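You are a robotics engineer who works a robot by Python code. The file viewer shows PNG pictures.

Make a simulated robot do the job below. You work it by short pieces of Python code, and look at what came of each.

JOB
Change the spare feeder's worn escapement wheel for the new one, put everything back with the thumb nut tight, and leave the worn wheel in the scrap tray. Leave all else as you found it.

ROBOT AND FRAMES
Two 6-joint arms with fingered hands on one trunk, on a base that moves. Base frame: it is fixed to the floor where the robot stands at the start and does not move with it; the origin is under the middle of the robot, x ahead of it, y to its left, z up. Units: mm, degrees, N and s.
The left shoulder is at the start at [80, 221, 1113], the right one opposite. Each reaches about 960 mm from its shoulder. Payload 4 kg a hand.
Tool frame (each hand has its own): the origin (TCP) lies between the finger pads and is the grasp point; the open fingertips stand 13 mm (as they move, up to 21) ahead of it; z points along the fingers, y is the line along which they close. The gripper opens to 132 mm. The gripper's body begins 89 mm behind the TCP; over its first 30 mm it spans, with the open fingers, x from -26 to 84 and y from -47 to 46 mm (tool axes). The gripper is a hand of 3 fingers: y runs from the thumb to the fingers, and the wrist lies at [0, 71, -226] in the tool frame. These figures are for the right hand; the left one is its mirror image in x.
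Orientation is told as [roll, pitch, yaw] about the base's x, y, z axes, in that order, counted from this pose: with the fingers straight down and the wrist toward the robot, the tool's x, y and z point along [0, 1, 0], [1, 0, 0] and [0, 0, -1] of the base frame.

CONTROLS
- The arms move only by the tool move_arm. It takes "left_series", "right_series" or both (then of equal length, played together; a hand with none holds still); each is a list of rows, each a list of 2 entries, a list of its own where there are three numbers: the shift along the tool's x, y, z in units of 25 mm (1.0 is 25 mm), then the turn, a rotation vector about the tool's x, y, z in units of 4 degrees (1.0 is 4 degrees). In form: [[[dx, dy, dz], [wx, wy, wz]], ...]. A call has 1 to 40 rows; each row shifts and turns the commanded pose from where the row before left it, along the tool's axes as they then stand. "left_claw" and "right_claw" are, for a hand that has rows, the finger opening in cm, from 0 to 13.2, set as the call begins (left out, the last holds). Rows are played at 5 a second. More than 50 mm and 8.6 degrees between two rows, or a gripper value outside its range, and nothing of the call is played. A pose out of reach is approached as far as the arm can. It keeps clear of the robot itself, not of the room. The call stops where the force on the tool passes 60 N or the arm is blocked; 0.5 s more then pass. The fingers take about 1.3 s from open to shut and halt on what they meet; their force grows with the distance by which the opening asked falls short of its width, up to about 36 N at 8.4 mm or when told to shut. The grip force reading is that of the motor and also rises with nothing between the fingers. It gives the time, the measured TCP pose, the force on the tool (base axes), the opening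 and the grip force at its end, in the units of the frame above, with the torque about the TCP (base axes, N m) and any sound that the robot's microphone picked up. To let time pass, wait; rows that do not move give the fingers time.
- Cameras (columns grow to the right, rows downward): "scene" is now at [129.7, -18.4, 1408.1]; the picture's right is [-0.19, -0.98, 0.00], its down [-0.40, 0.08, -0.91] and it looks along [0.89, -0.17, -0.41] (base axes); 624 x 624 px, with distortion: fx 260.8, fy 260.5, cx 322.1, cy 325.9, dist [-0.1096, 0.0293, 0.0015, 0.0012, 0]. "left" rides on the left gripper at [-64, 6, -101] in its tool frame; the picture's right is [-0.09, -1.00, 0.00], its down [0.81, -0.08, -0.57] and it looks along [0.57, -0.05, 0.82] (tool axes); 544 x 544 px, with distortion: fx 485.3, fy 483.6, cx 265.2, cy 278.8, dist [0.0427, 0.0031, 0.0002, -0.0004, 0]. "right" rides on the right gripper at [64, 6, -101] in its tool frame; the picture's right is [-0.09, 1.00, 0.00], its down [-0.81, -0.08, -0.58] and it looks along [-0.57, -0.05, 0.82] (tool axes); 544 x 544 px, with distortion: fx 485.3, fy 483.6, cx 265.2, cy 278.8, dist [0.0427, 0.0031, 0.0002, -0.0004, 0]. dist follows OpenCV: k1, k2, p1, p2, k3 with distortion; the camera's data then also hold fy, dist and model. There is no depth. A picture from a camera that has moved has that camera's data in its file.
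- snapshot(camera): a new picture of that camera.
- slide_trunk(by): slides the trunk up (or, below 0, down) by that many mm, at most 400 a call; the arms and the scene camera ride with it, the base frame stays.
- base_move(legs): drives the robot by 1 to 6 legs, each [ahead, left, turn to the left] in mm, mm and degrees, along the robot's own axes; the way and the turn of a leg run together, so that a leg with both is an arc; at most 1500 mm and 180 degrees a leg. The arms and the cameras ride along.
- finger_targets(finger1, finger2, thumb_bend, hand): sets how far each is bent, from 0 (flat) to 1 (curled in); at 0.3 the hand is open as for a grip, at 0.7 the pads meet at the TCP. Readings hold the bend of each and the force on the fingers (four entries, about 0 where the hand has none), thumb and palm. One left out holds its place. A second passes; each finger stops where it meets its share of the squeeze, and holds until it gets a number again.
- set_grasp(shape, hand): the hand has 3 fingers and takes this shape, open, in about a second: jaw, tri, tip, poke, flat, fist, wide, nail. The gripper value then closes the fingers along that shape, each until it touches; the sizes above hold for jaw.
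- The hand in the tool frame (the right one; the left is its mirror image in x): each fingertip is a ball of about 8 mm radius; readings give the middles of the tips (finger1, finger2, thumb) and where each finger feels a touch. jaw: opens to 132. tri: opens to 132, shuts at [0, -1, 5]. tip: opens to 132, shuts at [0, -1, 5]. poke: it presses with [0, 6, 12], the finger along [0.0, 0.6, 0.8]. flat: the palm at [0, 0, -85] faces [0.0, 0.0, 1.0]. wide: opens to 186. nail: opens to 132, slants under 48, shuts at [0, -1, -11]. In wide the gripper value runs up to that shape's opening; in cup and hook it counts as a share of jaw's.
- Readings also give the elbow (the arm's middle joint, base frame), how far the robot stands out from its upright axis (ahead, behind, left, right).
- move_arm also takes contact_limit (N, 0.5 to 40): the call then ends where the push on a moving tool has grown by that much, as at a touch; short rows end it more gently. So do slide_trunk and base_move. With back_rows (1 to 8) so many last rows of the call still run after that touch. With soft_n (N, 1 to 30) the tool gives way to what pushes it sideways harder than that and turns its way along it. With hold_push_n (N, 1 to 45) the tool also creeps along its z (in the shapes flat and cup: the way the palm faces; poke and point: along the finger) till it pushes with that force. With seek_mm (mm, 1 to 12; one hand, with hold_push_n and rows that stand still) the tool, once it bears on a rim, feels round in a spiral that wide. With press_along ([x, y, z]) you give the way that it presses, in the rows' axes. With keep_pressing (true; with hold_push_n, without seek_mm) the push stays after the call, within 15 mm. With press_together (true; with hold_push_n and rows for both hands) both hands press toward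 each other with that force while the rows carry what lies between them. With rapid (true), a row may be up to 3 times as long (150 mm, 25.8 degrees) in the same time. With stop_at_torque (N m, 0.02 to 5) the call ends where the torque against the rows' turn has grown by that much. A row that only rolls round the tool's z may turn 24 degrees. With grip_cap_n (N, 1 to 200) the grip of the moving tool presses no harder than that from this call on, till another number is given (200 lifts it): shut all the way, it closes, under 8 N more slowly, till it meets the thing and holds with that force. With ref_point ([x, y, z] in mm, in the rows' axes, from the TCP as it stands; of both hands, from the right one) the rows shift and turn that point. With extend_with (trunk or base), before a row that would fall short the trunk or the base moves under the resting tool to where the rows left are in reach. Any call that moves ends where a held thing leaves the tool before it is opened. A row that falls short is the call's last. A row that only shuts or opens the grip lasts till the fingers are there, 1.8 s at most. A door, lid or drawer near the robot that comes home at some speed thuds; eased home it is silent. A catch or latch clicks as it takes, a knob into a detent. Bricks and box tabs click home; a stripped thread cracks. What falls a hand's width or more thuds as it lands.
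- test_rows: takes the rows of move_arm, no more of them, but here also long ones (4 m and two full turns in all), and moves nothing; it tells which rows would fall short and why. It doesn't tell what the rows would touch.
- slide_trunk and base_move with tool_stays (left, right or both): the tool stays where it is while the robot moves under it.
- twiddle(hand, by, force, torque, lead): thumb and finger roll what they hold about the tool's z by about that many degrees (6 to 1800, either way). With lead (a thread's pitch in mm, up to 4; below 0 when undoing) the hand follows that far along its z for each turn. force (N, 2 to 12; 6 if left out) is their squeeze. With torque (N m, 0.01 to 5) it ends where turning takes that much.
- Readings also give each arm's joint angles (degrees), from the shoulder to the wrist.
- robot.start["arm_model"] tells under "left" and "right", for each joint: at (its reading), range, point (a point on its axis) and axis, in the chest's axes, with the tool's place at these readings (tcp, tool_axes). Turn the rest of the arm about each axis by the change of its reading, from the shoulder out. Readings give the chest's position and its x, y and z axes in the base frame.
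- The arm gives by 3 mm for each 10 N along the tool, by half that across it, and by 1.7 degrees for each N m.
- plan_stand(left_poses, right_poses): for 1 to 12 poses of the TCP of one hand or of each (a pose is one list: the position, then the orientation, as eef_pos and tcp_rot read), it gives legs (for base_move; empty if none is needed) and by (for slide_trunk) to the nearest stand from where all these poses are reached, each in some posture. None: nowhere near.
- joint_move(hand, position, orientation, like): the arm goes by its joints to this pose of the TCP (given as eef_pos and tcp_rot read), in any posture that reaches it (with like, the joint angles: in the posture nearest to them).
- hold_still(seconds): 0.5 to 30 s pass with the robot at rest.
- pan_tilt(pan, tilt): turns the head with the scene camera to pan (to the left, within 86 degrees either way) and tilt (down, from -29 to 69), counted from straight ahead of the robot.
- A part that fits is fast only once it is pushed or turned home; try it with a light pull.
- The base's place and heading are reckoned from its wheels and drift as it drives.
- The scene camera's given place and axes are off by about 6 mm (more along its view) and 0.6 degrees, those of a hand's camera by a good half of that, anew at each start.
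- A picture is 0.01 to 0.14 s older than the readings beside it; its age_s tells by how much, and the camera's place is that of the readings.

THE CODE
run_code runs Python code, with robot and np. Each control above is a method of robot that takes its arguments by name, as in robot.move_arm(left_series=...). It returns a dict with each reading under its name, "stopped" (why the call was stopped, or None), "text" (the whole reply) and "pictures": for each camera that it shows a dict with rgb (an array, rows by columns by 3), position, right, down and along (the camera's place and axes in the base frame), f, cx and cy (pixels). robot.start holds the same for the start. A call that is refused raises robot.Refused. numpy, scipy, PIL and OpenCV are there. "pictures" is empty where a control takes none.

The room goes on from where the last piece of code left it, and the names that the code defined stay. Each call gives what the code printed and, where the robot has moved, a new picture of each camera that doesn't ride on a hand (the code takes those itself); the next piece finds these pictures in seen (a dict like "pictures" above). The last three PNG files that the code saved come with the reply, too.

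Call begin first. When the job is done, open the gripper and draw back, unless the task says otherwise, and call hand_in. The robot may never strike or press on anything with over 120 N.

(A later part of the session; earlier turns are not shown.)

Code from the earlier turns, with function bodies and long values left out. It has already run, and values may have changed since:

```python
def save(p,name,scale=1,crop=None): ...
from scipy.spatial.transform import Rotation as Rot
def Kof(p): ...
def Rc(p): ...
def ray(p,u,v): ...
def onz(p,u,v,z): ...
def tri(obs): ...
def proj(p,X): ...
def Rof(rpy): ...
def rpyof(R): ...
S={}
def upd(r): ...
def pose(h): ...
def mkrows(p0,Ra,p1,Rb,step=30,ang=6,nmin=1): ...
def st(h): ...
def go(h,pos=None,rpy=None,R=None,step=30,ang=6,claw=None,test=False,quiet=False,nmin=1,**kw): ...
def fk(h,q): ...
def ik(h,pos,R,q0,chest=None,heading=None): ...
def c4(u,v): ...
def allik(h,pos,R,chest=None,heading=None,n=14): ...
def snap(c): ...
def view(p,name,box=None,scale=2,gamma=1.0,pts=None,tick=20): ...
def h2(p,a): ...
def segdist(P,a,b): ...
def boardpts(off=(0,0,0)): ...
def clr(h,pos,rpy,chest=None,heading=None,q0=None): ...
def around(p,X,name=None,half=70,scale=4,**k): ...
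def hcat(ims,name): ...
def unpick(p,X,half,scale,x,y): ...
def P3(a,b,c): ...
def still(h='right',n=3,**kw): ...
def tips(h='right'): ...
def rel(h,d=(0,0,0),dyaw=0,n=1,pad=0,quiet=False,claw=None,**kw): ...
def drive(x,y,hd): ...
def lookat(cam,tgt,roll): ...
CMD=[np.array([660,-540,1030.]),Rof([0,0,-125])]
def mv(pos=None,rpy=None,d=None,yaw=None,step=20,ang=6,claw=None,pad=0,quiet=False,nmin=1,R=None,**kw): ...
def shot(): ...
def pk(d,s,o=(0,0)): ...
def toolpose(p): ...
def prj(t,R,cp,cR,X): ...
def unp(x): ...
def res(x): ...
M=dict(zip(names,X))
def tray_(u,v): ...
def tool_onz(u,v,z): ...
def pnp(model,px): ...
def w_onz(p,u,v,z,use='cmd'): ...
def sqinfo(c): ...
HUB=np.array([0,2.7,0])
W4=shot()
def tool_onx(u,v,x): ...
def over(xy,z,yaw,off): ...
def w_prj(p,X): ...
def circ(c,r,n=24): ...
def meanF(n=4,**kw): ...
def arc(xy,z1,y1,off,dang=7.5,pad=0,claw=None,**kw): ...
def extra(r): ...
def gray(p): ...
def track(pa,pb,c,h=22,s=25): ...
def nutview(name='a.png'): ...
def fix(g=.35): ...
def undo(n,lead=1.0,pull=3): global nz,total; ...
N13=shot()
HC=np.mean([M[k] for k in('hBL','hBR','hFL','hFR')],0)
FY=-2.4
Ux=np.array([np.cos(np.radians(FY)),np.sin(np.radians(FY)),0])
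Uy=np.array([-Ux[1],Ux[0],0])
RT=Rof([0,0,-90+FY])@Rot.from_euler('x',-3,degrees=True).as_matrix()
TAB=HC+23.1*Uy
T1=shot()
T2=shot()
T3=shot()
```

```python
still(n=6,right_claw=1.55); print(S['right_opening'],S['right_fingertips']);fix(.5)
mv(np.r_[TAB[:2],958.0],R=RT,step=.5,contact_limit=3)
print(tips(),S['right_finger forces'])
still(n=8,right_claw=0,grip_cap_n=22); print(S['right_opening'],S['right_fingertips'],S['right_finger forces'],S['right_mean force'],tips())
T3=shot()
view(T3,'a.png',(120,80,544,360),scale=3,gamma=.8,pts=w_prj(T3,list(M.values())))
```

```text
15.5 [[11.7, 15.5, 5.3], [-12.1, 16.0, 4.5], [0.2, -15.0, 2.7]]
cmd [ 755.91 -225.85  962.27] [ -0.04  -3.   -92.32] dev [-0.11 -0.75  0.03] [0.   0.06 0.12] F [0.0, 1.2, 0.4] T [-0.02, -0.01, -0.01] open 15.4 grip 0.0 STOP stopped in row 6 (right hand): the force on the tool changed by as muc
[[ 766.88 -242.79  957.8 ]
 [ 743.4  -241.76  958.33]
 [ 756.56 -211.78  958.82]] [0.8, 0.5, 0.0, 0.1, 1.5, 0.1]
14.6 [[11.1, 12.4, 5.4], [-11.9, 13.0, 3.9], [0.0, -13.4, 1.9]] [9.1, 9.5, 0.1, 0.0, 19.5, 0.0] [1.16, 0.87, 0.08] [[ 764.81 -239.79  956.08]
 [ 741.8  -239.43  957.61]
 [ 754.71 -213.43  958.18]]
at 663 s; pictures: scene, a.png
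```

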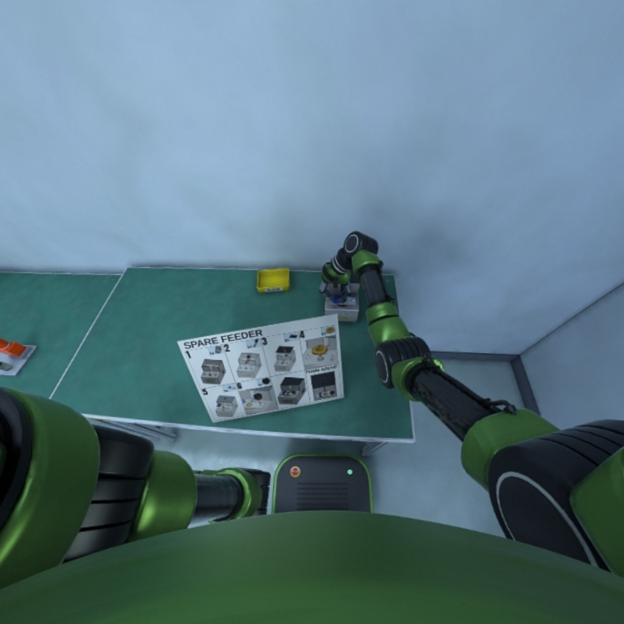

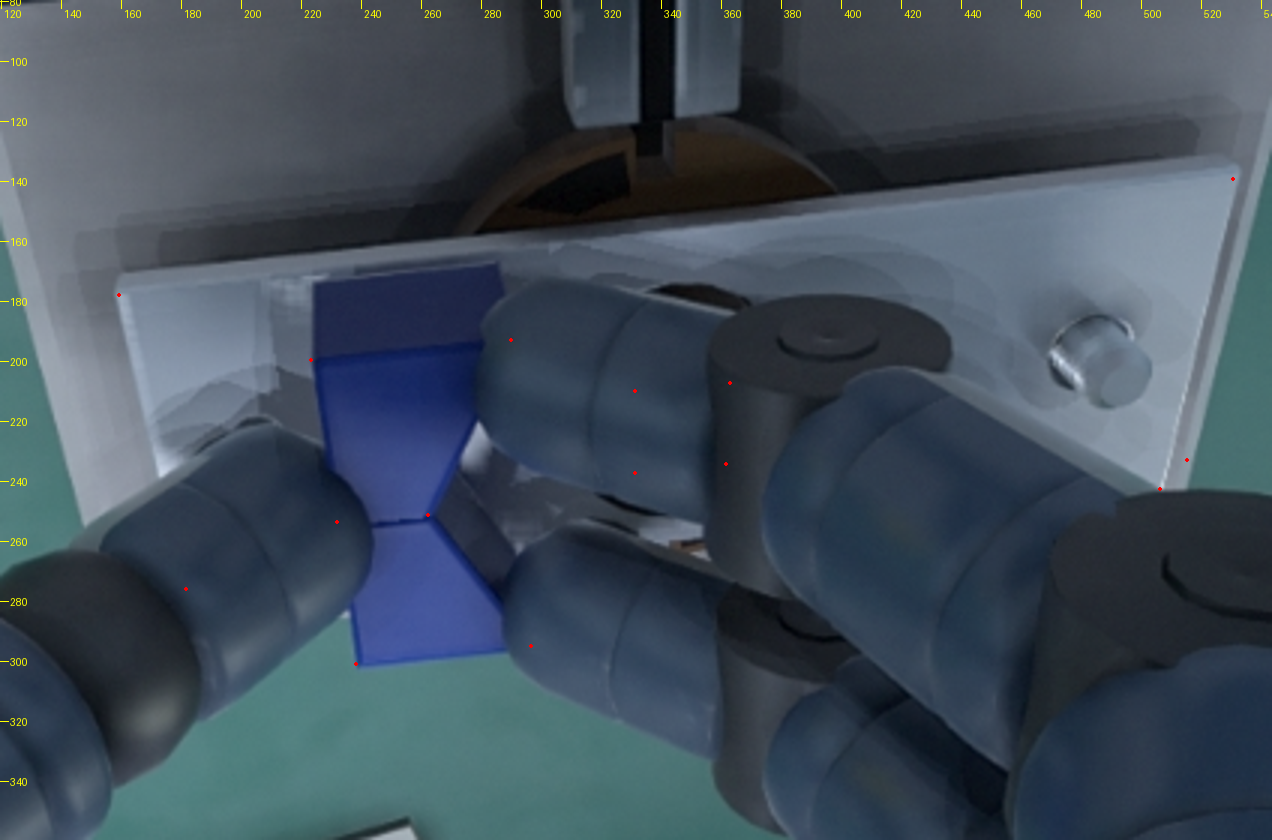

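```python
TSEAT=CMD[0].copy(); print(TSEAT,S['right_eef_pos'])
ims=[]
for k in range(4):
    r=mv(d=(0,0,4),step=1,contact_limit=5,pad=0); print(meanF(4))
    ims.append(shot())
    if r['stopped']:break
hcat([view(p,None,(140,100,544,330),scale=2.2,gamma=.7) for p in (ims[0],ims[-1])],'a.png')
```

```text
[ 755.91 -225.85  962.27] [754.2, -226.7, 960.8]
cmd [ 755.91 -225.85  966.27] [ -0.04  -3.   -92.32] dev [-1.81 -1.35 -0.67] [0.1  0.05 0.12] F [0.0, 0.8, -0.1] T [0.04, -0.02, 0.0] open 14.7 grip 22.0 
[-0.03  0.73 -0.86]
cmd [ 755.91 -225.85  970.27] [ -0.04  -3.   -92.32] dev [-1.21 -1.05  0.13] [ 0.1  -0.05  0.12] F [1.4, -0.2, -0.5] T [-0.01, -0.02, -0.01] open 14.7 grip 21.6 
[ 0.13  0.68 -0.7 ]
cmd [ 755.91 -225.85  974.27] [ -0.04  -3.   -92.32] dev [-0.81 -1.55  0.73] [0.1  0.05 0.12] F [0.1, -0.3, -0.2] T [0.0, 0.01, 0.0] open 14.7 grip 22.0 
[-0.31 -0.02 -0.59]
cmd [ 755.91 -225.85  978.27] [ -0.04  -3.   -92.32] dev [-0.31 -1.75 -0.77] [0.1  0.05 0.12] F [-0.8, -0.7, -0.1] T [0.02, 0.01, 0.0] open 14.7 grip 21.9 
[-0.21  0.09 -0.38]
at 672 s; pictures: scene, a.png
```

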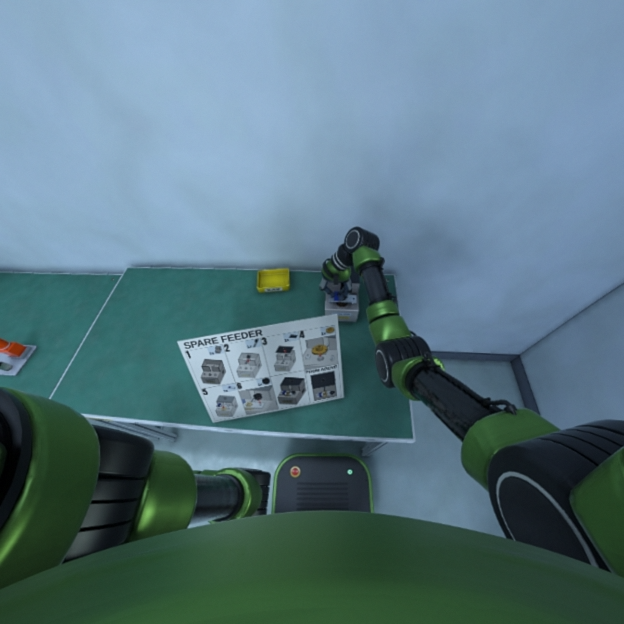

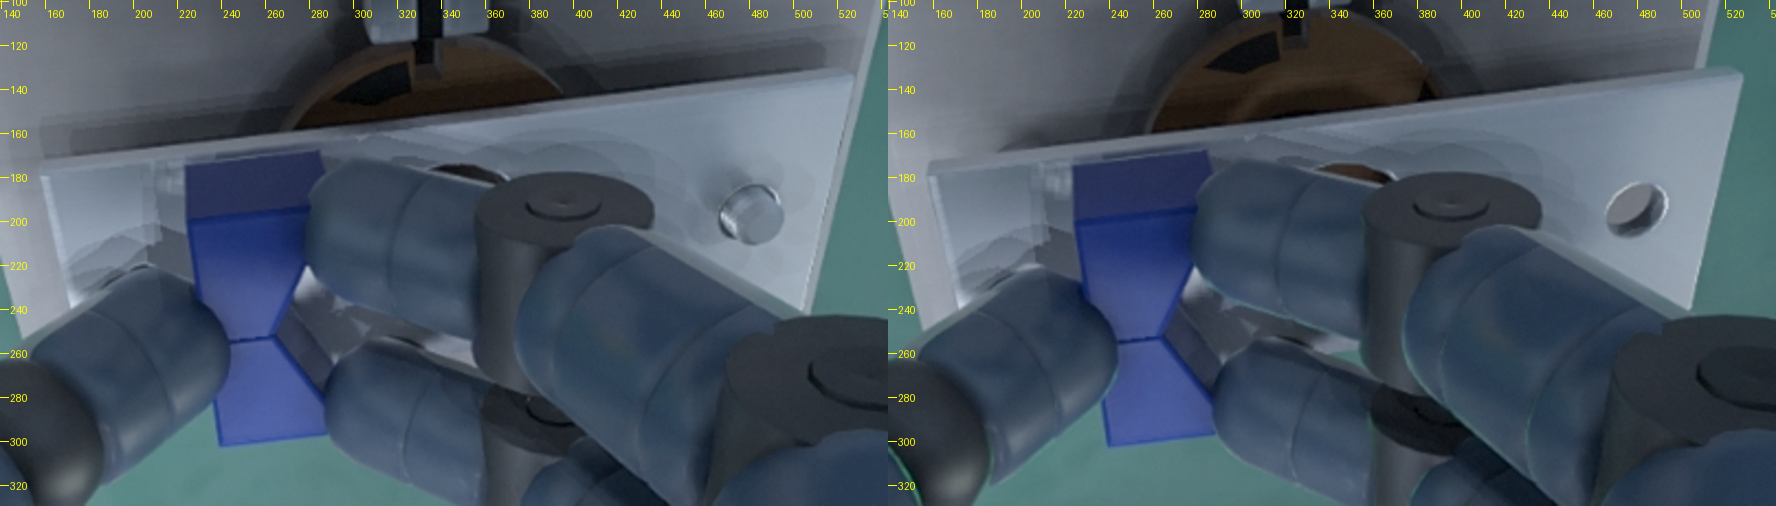

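```python
fix(.5)
mv(d=(0,0,25),step=6);fix()
T4=shot()
mv([690,-320,1000],R=RT,step=15);fix()
mv([612,-352,960],R=RT,step=15);fix()
mv([612,-352,886],R=RT,step=12);fix()
T5=shot()
mv(d=(0,0,-20),step=.7,contact_limit=3)
T6=shot()
hcat([view(p,None,(100,0,544,330),scale=2,gamma=.7) for p in (T4,T6)],'a.png')
```

```text
cmd [ 755.81 -226.72 1002.94] [ -0.06  -2.97 -92.28] dev [-1.91 -2.38  0.06] [0.07 0.03 0.08] F [0.0, -1.2, -1.1] T [0.03, 0.0, -0.02] open 14.5 grip 21.9 
cmd [ 690. -320. 1000.] [  0.   -3.  -92.4] dev [ 0.1  1.8 -0.2] [ 0.2  -0.11 -0.29] F [-0.3, -0.9, -0.5] T [0.03, 0.02, 0.01] open 14.5 grip 22.3 
cmd [ 612. -352.  960.] [  0.   -3.  -92.4] dev [-1.7 -0.6 -1. ] [ 0.2  -0.01 -0.3 ] F [0.1, -1.0, -0.4] T [0.04, -0.03, -0.02] open 14.5 grip 21.9 
cmd [ 612. -352.  886.] [  0.   -3.  -92.4] dev [0.5 1.  0. ] [ 0.09 -0.2  -0.29] F [0.3, 0.3, -0.3] T [0.0, -0.02, 0.03] open 13.9 grip 22.0 
cmd [ 612.17 -351.65  873.1 ] [  0.05  -2.98 -92.47] dev [0.23 0.35 0.  ] [ 0.07 -0.15 -0.22] F [0.1, 0.4, -0.6] T [0.02, 0.02, 0.01] open 14.4 grip 22.1 STOP stopped in row 23 (right hand): the force on the tool changed by as mu
at 684 s; pictures: scene, a.png
```

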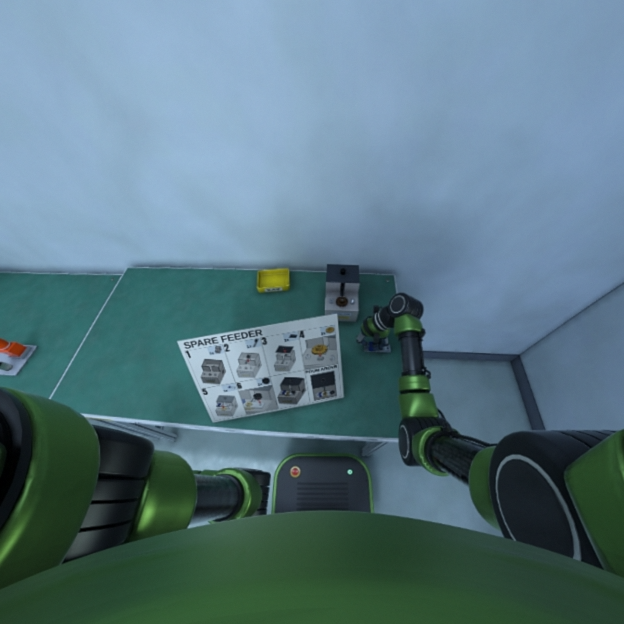

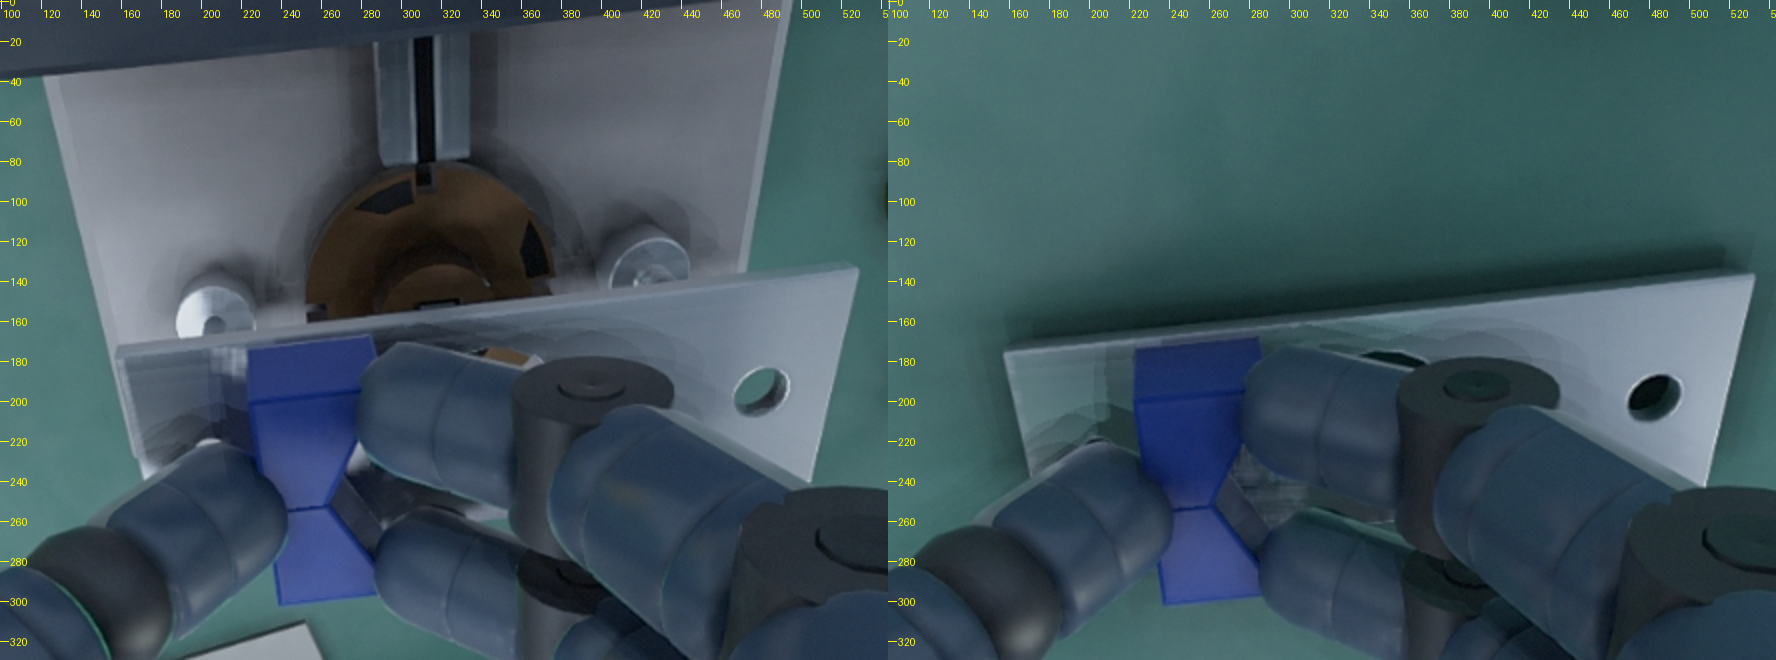

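```python
still(n=7,right_claw=2.2)
mv(d=(0,0,45),step=7,pad=1,claw=None);fix()
still(n=7,right_claw=7)
T7=shot()
mv([680,-330,1000],yaw=-92.4,step=20);fix()
mv(np.r_[HC[:2]+[-6,0],1000],yaw=-92.4,step=20);fix()
mv(np.r_[HC[:2]+[-6,0],975],yaw=-92.4,step=10,pad=2);fix()
O1=shot()
view(T7,'b.png',(100,40,544,300),scale=3,gamma=.7)
view(O1,'a.png',(80,60,470,300),scale=3.4,gamma=.7,pts=w_prj(O1,[M[k] for k in('hBL','hBR','hFL','hFR')]))
```

```text
cmd [ 612.17 -351.65  918.1 ] [  0.05  -2.98 -92.47] dev [-0.27  0.25 -1.5 ] [ 0.06 -0.25 -0.21] F [0.8, -0.6, -0.4] T [0.02, 0.03, 0.0] open 23.4 grip 0.0 
cmd [ 680. -330. 1000.] [  0.    0.  -92.4] dev [ 0.2  1.9 -1.7] [-0.19  0.21 -0.2 ] F [0.1, 0.6, 0.4] T [0.01, 0.01, 0.0] open 69.3 grip 0.1 
cmd [ 748.82 -249.06 1000.  ] [  0.    0.  -92.4] dev [ 2.98  0.36 -0.7 ] [-0.19  0.21 -0.2 ] F [-0.1, 0.4, -0.3] T [0.04, -0.01, -0.04] open 69.3 grip 0.0 
cmd [ 748.82 -249.06  975.  ] [  0.    0.  -92.4] dev [-1.32  0.26 -1.1 ] [-0.09  0.2  -0.2 ] F [-0.4, -0.2, -0.2] T [-0.03, 0.01, 0.04] open 69.3 grip 0.1
at 694 s; pictures: scene, b.png, a.png
```

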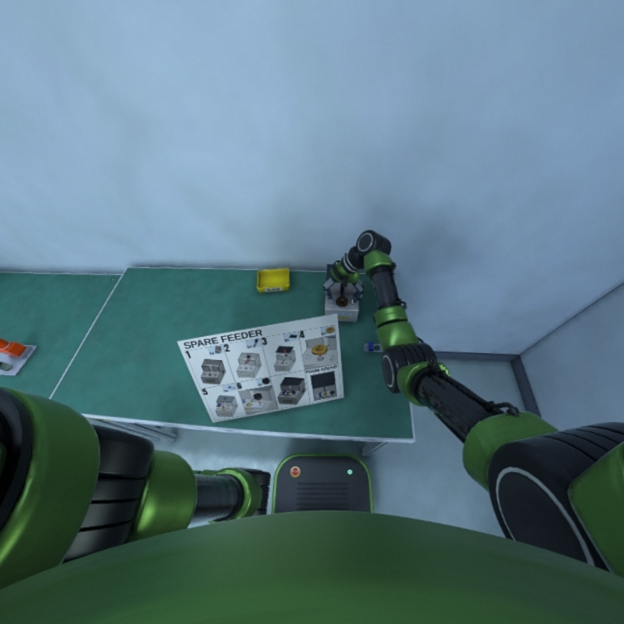

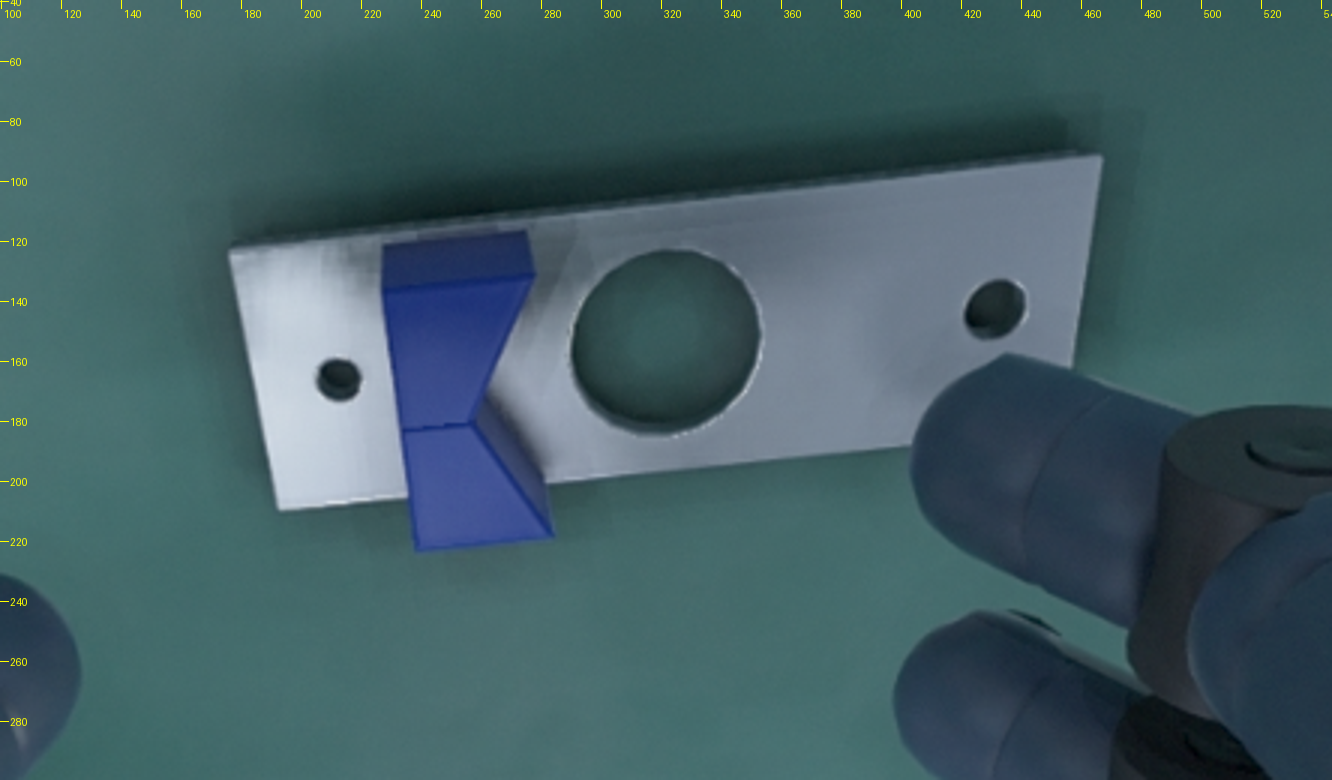

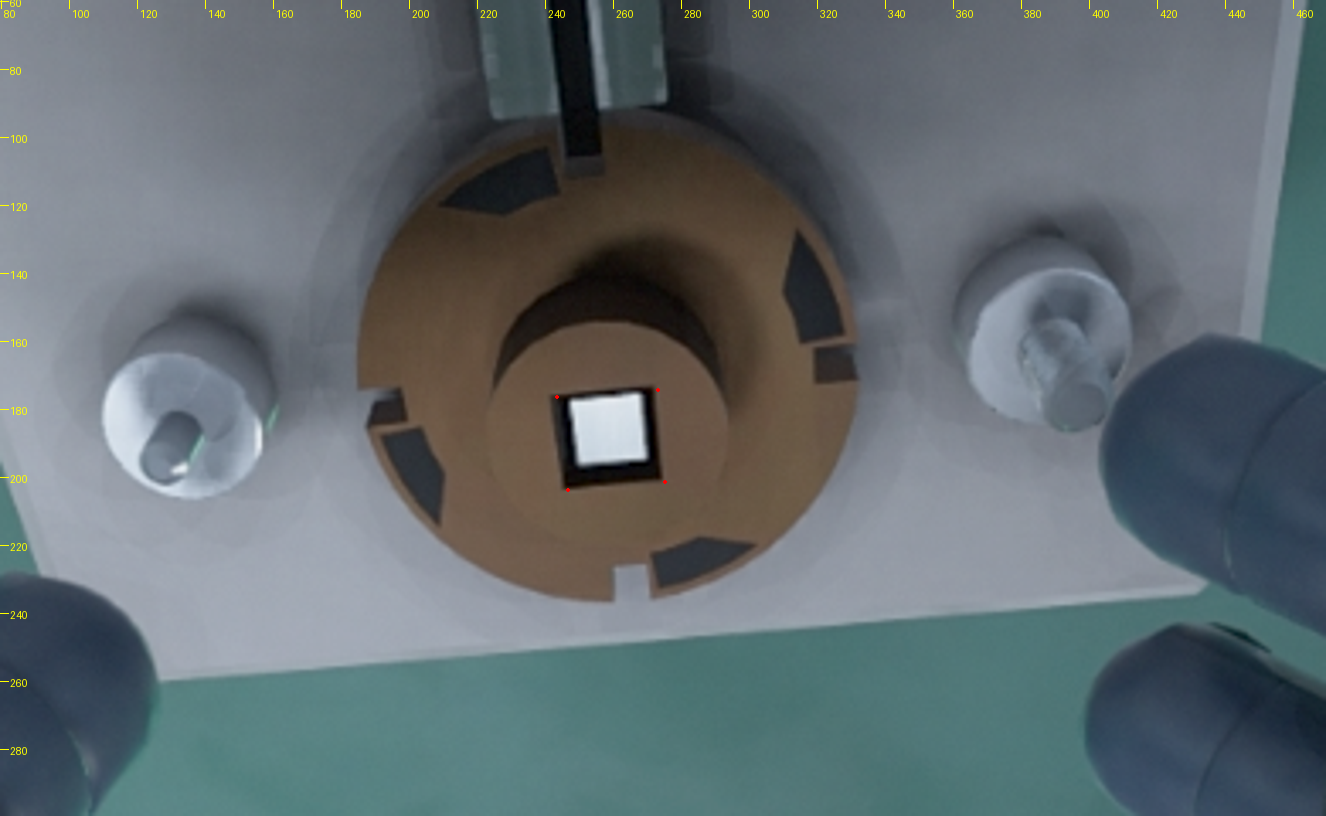

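```python
YW=-90+FY
mv(over(HC,965,YW,HUB),yaw=YW,step=5,claw=2.5,pad=5);fix()
mv(over(HC,958,YW,HUB),yaw=YW,step=3);fix()
mv(over(HC,948,YW,HUB),yaw=YW,step=.6,contact_limit=2.5)
print(tips(),S['right_finger forces'])
mv(d=(0,0,.5),quiet=True)
still(n=8,right_claw=0,grip_cap_n=14); print(S['right_opening'],S['right_fingertips'],S['right_finger forces'],S['right_mean force'],S['right_eef_pos'])
O2=shot()
view(O2,'a.png',(80,80,470,320),scale=3.4,gamma=.7,pts=w_prj(O2,[M[k] for k in('hBL','hBR','hFL','hFR')]))
```

```text
cmd [ 754.93 -246.37  965.  ] [  0.    0.  -92.4] dev [ 0.57 -0.13  0.3 ] [-0.21 -0.29  0.3 ] F [0.1, 0.6, 0.3] T [0.04, 0.0, -0.03] open 24.0 grip 0.1 
cmd [ 754.93 -246.37  958.  ] [  0.    0.  -92.4] dev [ 0.97 -0.43 -0.2 ] [-0.21 -0.29  0.3 ] F [0.2, -0.3, -0.2] T [0.0, -0.04, 0.01] open 24.5 grip 0.1 
cmd [ 755.08 -246.44  952.52] [  0.03  -0.02 -92.37] dev [-0.18 -1.76 -0.02] [-0.29 -0.26  0.27] F [0.5, -0.5, 0.6] T [0.0, -0.03, 0.0] open 25.1 grip 0.0 STOP stopped in row 14 (right hand): the force on the tool changed by as mu
[[ 766.9  -268.28  947.87]
 [ 743.17 -268.61  947.65]
 [ 755.53 -226.13  948.18]] [0.3, 0.2, 0.0, 0.0, 0.1, 0.0]
14.1 [[12.1, 13.9, 5.2], [-11.6, 13.4, 4.8], [0.1, -14.3, 2.1]] [4.9, 3.6, 0.1, 0.1, 7.4, 0.0] [0.03, -0.48, 0.55] [754.8, -247.9, 952.8]
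at 703 s; pictures: scene, a.png
```

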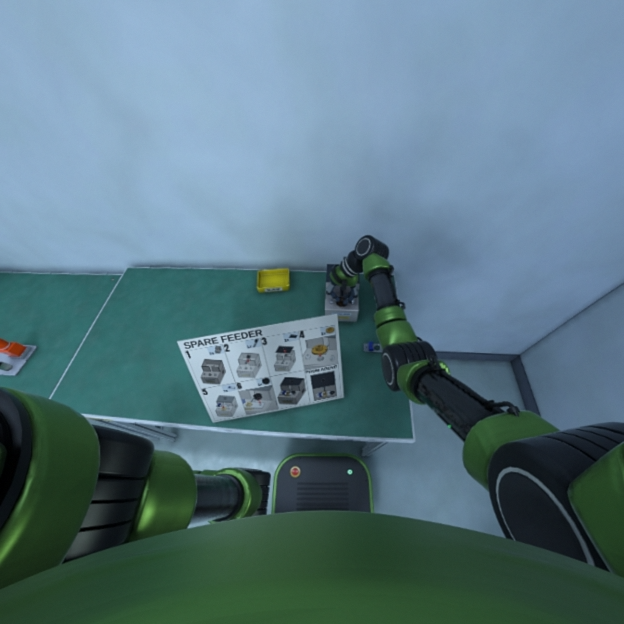

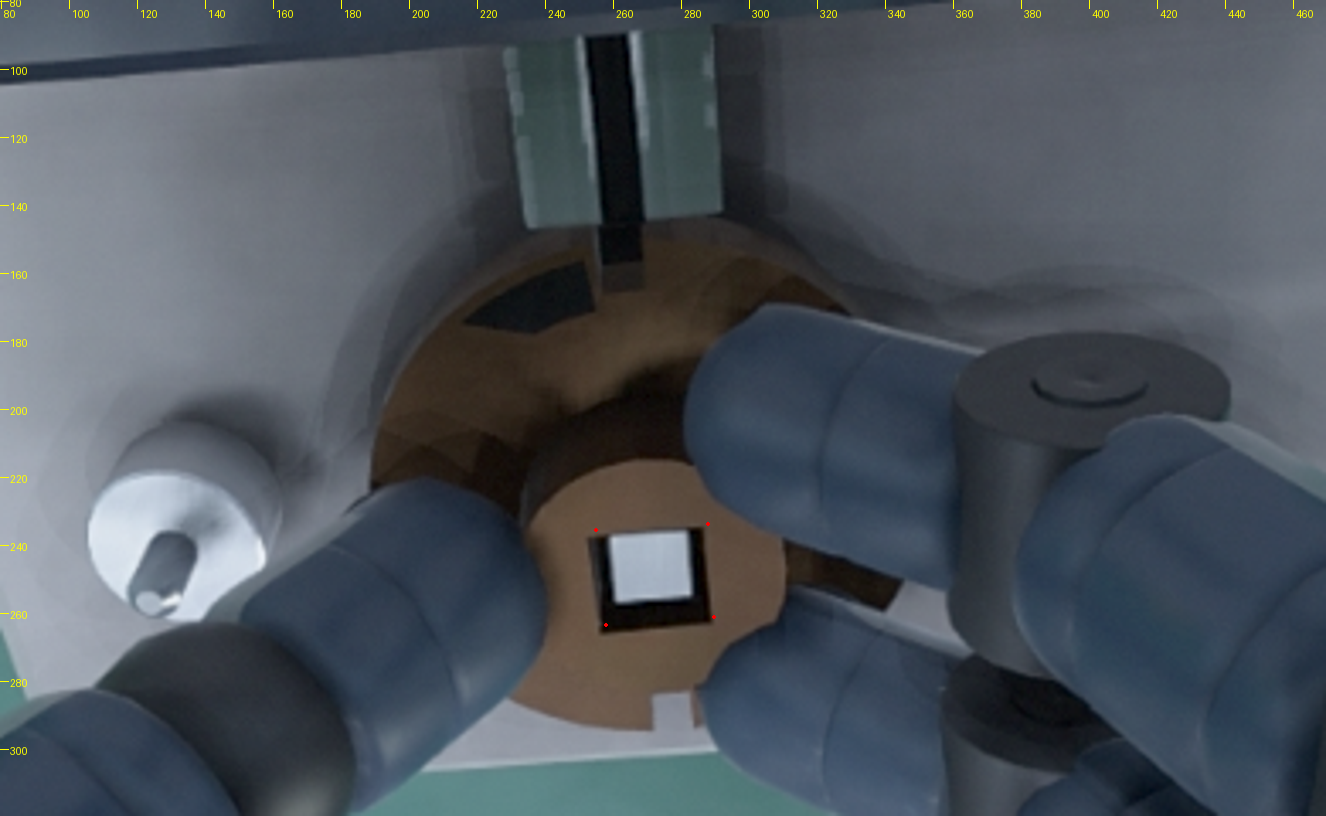

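```python
still(n=5,right_claw=0,grip_cap_n=14); print(S['right_opening'],S['right_finger_force'],S['right_finger forces'],S['right_mean force'])
WSEAT=np.array(S['right_eef_pos']); OL=[]
for k in range(5):
    r=mv(d=(0,0,4),step=1,contact_limit=6); print(meanF(3))
    OL.append(shot())
    if r['stopped']:break
hcat([view(p,None,(100,60,400,320),scale=2,gamma=.7) for p in (OL[0],OL[len(OL)//2],OL[-1])],'a.png')
```

```text
13.8 9.8 [4.8, 3.8, 0.0, 0.0, 7.3, 0.1] [-0.28, -1.01, 0.12]
cmd [ 755.08 -246.44  957.02] [  0.03  -0.02 -92.37] dev [ 0.32 -0.66 -1.52] [ 0.21 -0.38  0.17] F [0.7, -0.5, -1.3] T [0.0, -0.01, -0.02] open 14.8 grip 10.2 
[-0.13  0.1  -1.21]
cmd [ 755.08 -246.44  961.02] [  0.03  -0.02 -92.37] dev [ 0.42 -0.06 -1.42] [ 0.21 -0.38  0.17] F [-0.3, -1.3, -1.2] T [-0.04, 0.0, -0.01] open 14.8 grip 10.1 
[ 0.62 -1.58 -0.65]
cmd [ 755.08 -246.44  965.02] [  0.03  -0.02 -92.37] dev [ 0.22 -0.16 -1.32] [ 0.21 -0.38  0.17] F [1.1, -1.4, -2.1] T [-0.01, -0.03, 0.0] open 14.1 grip 10.0 
[ 0.53 -0.98 -1.51]
cmd [ 755.08 -246.44  969.02] [  0.03  -0.02 -92.37] dev [-0.58  1.64 -0.92] [ 0.2  -0.47  0.27] F [0.1, 0.7, -1.0] T [0.03, 0.0, 0.0] open 13.7 grip 9.7 
[-0.2   0.34 -0.81]
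cmd [ 755.08 -246.44  973.02] [  0.03  -0.02 -92.37] dev [-0.48  0.74  0.98] [ 0.21 -0.28  0.17] F [-0.7, 0.1, -0.8] T [0.01, -0.01, 0.0] open 13.1 grip 14.1 
[-0.04 -0.22 -1.06]
at 714 s; pictures: scene, a.png
```

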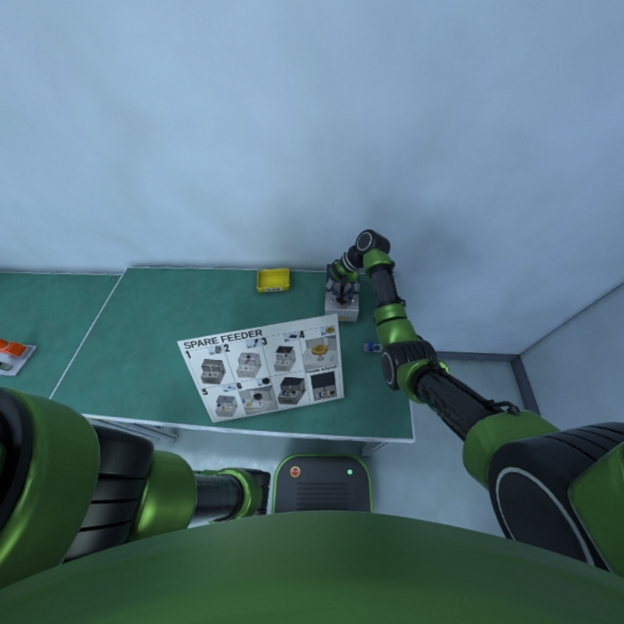

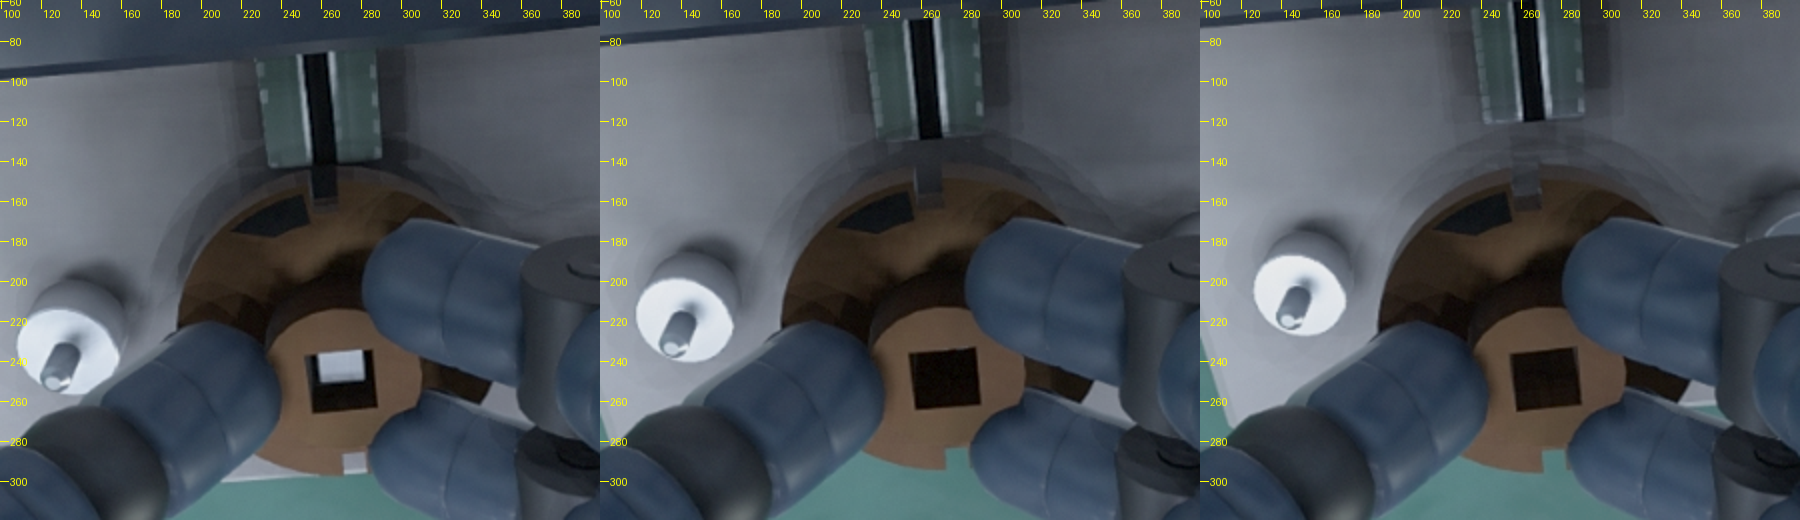

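```python
fix()
mv(d=(0,0,28),step=7);fix()
O3=shot()
mv([690,-330,1000],yaw=YW,step=20);fix()
mv([548,-395,950],yaw=YW,step=20);fix()
mv([548,-395,884],yaw=YW,step=12);fix()
mv(d=(0,0,-20),step=.7,contact_limit=3)
O4=shot()
hcat([view(p,None,(100,0,500,330),scale=2,gamma=.7) for p in (O3,O4)],'a.png')
```

```text
cmd [ 754.91 -246.18 1001.33] [  0.1    0.03 -92.33] dev [-0.01  1.88 -1.93] [ 0.16 -0.21  0.13] F [0.8, 0.2, -0.1] T [-0.05, 0.05, 0.01] open 13.1 grip 13.8 
cmd [ 690. -330. 1000.] [  0.    0.  -92.4] dev [ 1.1 -0.7 -0.2] [-0.2   0.01 -0.4 ] F [1.1, -0.3, -1.3] T [-0.01, -0.03, 0.0] open 13.1 grip 14.1 
cmd [ 548. -395.  950.] [  0.    0.  -92.4] dev [-1.3 -1.3 -0.3] [-0.2   0.01 -0.  ] F [-0.4, 0.1, -1.5] T [-0.03, -0.02, -0.02] open 13.1 grip 13.8 
cmd [ 548. -395.  884.] [  0.    0.  -92.4] dev [-0.3  0.  -0.9] [-0.2  -0.09  0.2 ] F [-0.2, -0.3, -1.3] T [0.02, 0.0, 0.01] open 13.2 grip 14.0 
cmd [ 547.89 -395.    871.3 ] [  0.02  -0.05 -92.35] dev [0.9 0.1 0. ] [-0.06 -0.17  0.15] F [-0.6, 0.7, 0.5] T [-0.01, 0.0, 0.03] open 13.7 grip 14.1 STOP stopped in row 23 (right hand): the force on the tool changed by as mu
at 727 s; pictures: scene, a.png
```

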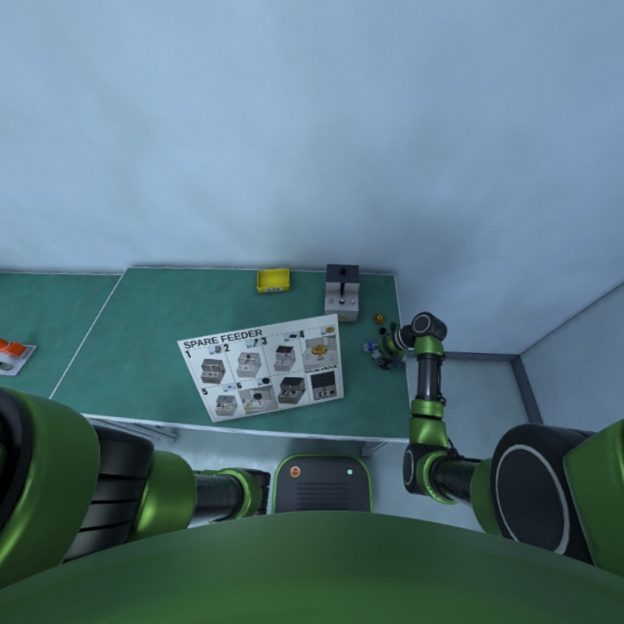

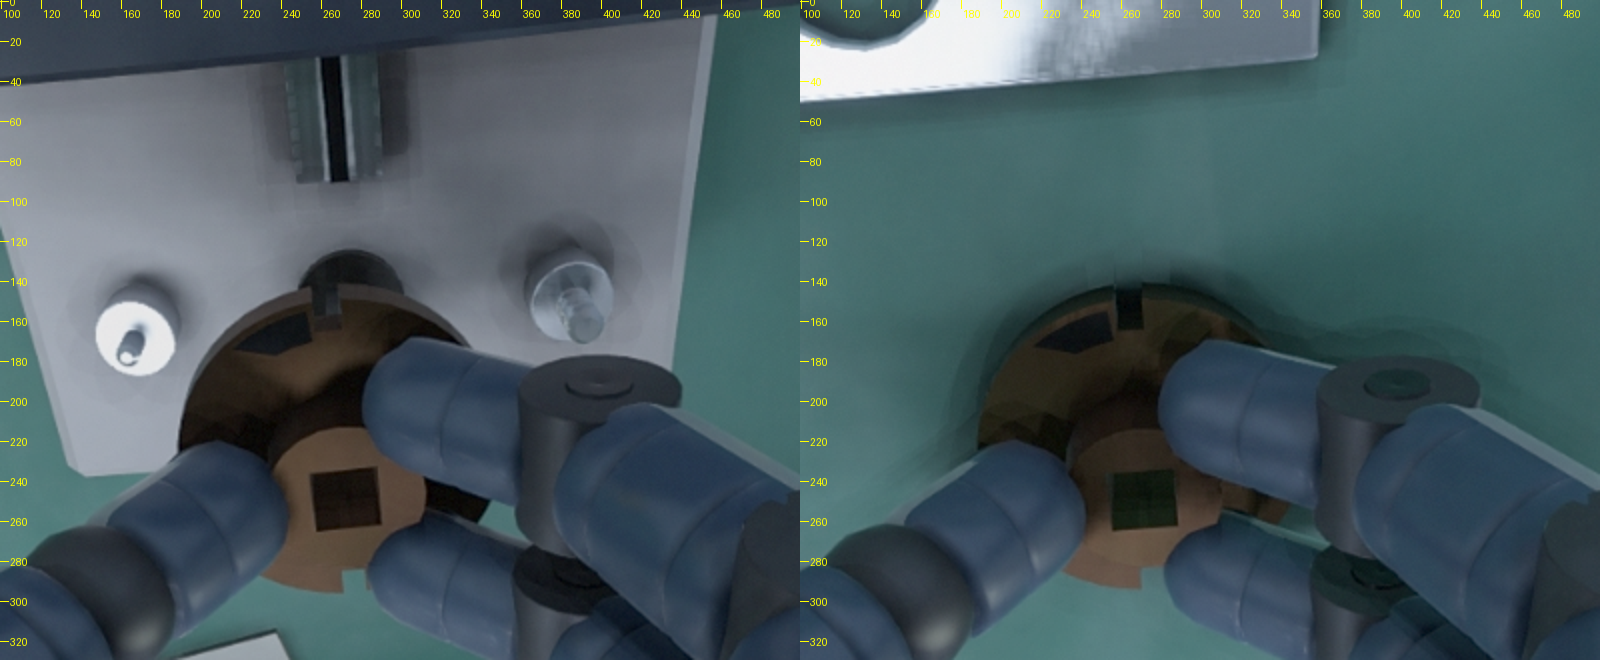

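```python
still(n=7,right_claw=3.0)
mv(d=(0,0,45),step=8,pad=1);fix()
O5=shot()
mv([690,-330,1000],yaw=YW,step=20,claw=7);fix()
mv(np.r_[HC[:2]+[-6,0],1000],yaw=YW,step=20);fix()
mv(np.r_[HC[:2]+[-6,0],975],yaw=YW,step=10,pad=2);fix()
S1=shot()
mv(np.r_[HC[:2]+[-35,-15],975],yaw=YW-15,step=10,pad=2);fix()
S2=shot()
view(S1,'a.png',(80,60,470,300),scale=3.4,gamma=.7)
view(S2,'b.png',(40,130,430,370),scale=3.4,gamma=.7)
```

```text
cmd [ 547.89 -395.    916.3 ] [  0.02  -0.05 -92.35] dev [-0.69  0.2   0.2 ] [-0.06 -0.17  0.15] F [-0.4, 0.5, -0.3] T [-0.04, -0.01, -0.01] open 29.8 grip 0.0 
cmd [ 690. -330. 1000.] [  0.    0.  -92.4] dev [-0.5 -1.4 -2.2] [0.21 0.19 0.2 ] F [-0.2, 0.1, 0.2] T [0.0, 0.0, -0.01] open 69.7 grip 0.1 
cmd [ 748.82 -249.06 1000.  ] [  0.    0.  -92.4] dev [ 1.58  0.16 -0.7 ] [0.2  0.09 0.2 ] F [-0.7, 0.6, 0.5] T [0.01, 0.0, 0.01] open 69.7 grip 0.0 
cmd [ 748.82 -249.06  975.  ] [  0.    0.  -92.4] dev [-0.42 -0.54 -1.3 ] [0.3  0.09 0.2 ] F [0.2, -0.5, -0.5] T [0.0, 0.0, -0.02] open 69.7 grip 0.0 
cmd [ 719.82 -264.06  975.  ] [   0.     0.  -107.4] dev [-0.12 -0.44  0.7 ] [ 0.35  0.1  -0.1 ] F [0.7, -0.2, 0.3] T [-0.01, 0.01, -0.01] open 69.7 grip 0.0
at 737 s; pictures: scene, a.png, b.png
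```

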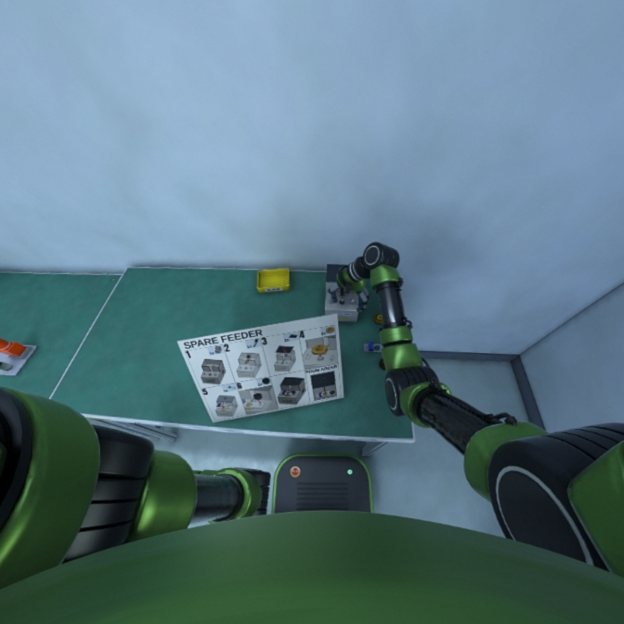

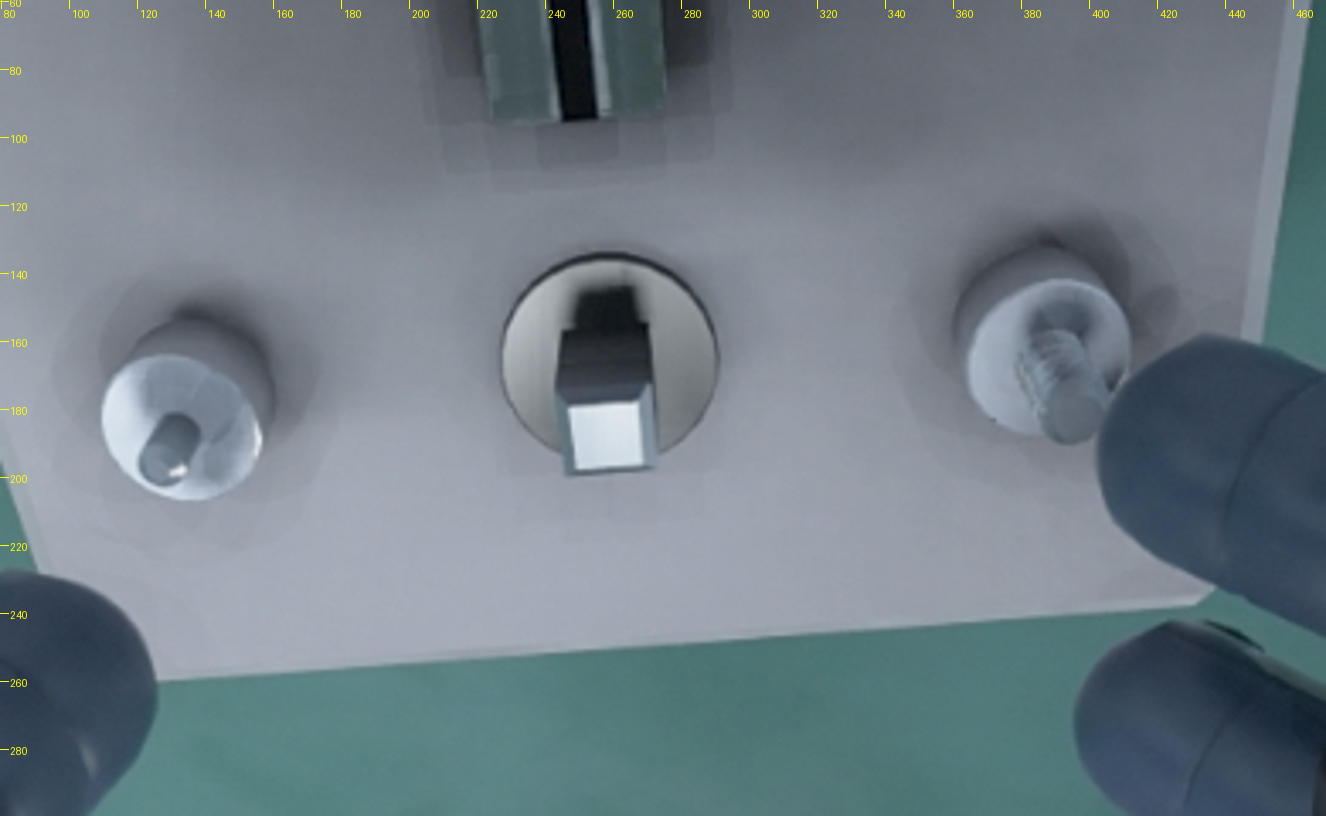

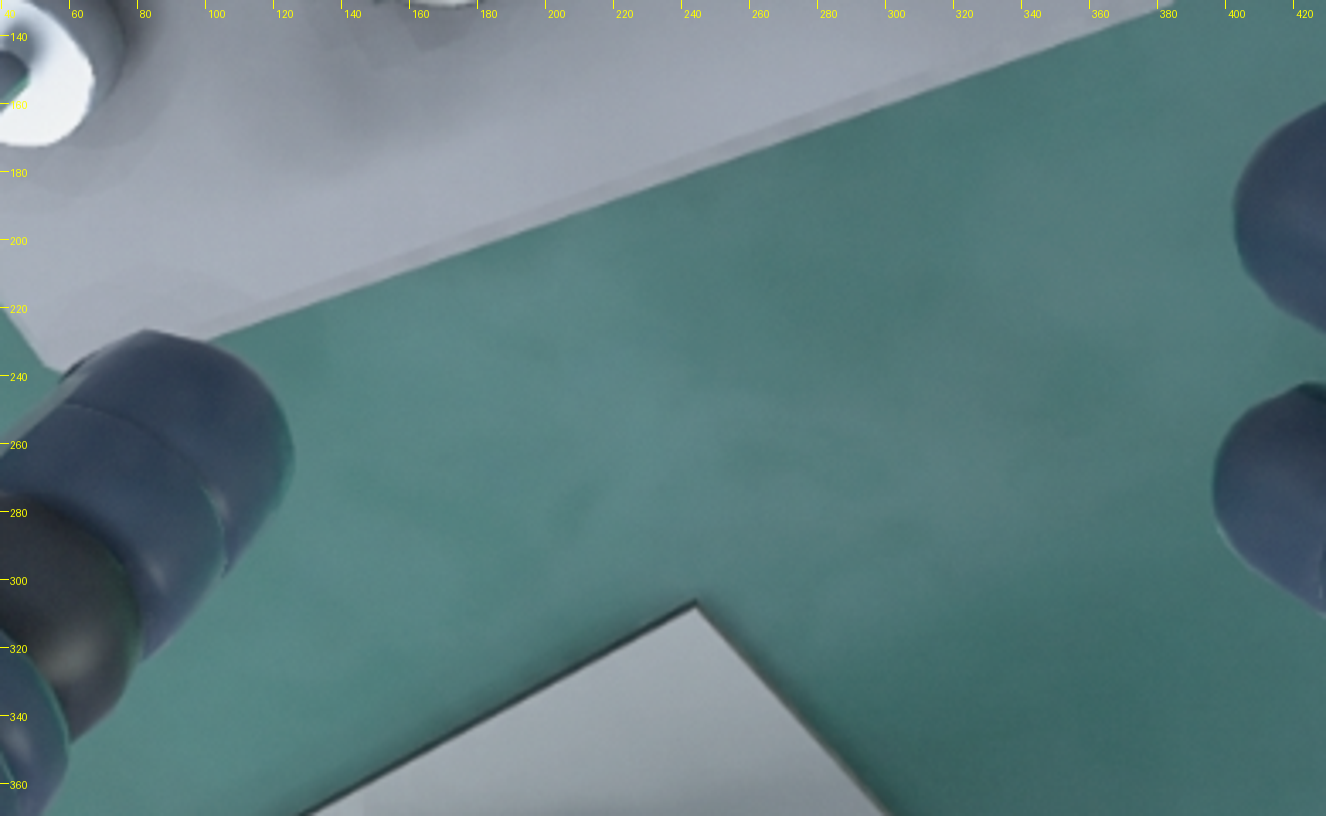

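```python
c=[w_onz(S1,80+x/3.4-.5,60+y/3.4-.5,950) for x,y in [(567,404),(638,401),(644,464),(574,469)]];print('spindle',sqinfo(c))
c=[w_onz(W4,x/2-.5,y/2-.5,868.9) for x,y in [(497,375),(548,372),(550,417),(500,421)]];print('new',sqinfo(c))
WN=sqinfo(c)[0]
mv([720,-300,1000],yaw=YW,step=20);fix()
mv(over(WN,985,YW,HUB),yaw=YW,step=20);fix()
mv(over(WN,890,YW,HUB),yaw=YW,step=15,claw=5,pad=2);fix()
W5=shot()
view(W5,'a.png',(160,90,380,300),scale=5,gamma=.8)
```

```text
spindle (array([ 755.35, -248.81,  950.  ]), np.float64(5.790994566499659), np.float64(-3.3659663391400816))
new (array([ 734.86, -398.04,  868.9 ]), np.float64(8.172602805028832), np.float64(-3.743021211956986))
cmd [ 720. -300. 1000.] [  0.    0.  -92.4] dev [ 1.1 -0.2  0.6] [ 0.08 -0.4  -0.3 ] F [-0.2, 0.4, 0.1] T [0.01, 0.01, -0.02] open 69.7 grip 0.1 
cmd [ 734.98 -395.34  985.  ] [  0.    0.  -92.4] dev [-0.68  1.34 -0.1 ] [ 0.18 -0.41 -0.1 ] F [0.4, -0.1, 0.0] T [-0.01, -0.04, 0.04] open 69.7 grip 0.0 
cmd [ 734.98 -395.34  890.  ] [  0.    0.  -92.4] dev [-3.08 -0.26 -0.1 ] [ 0.01  0.2  -0.2 ] F [-0.7, 1.2, 0.6] T [-0.02, -0.05, -0.01] open 49.5 grip 0.1
at 742 s; pictures: scene, a.png
```

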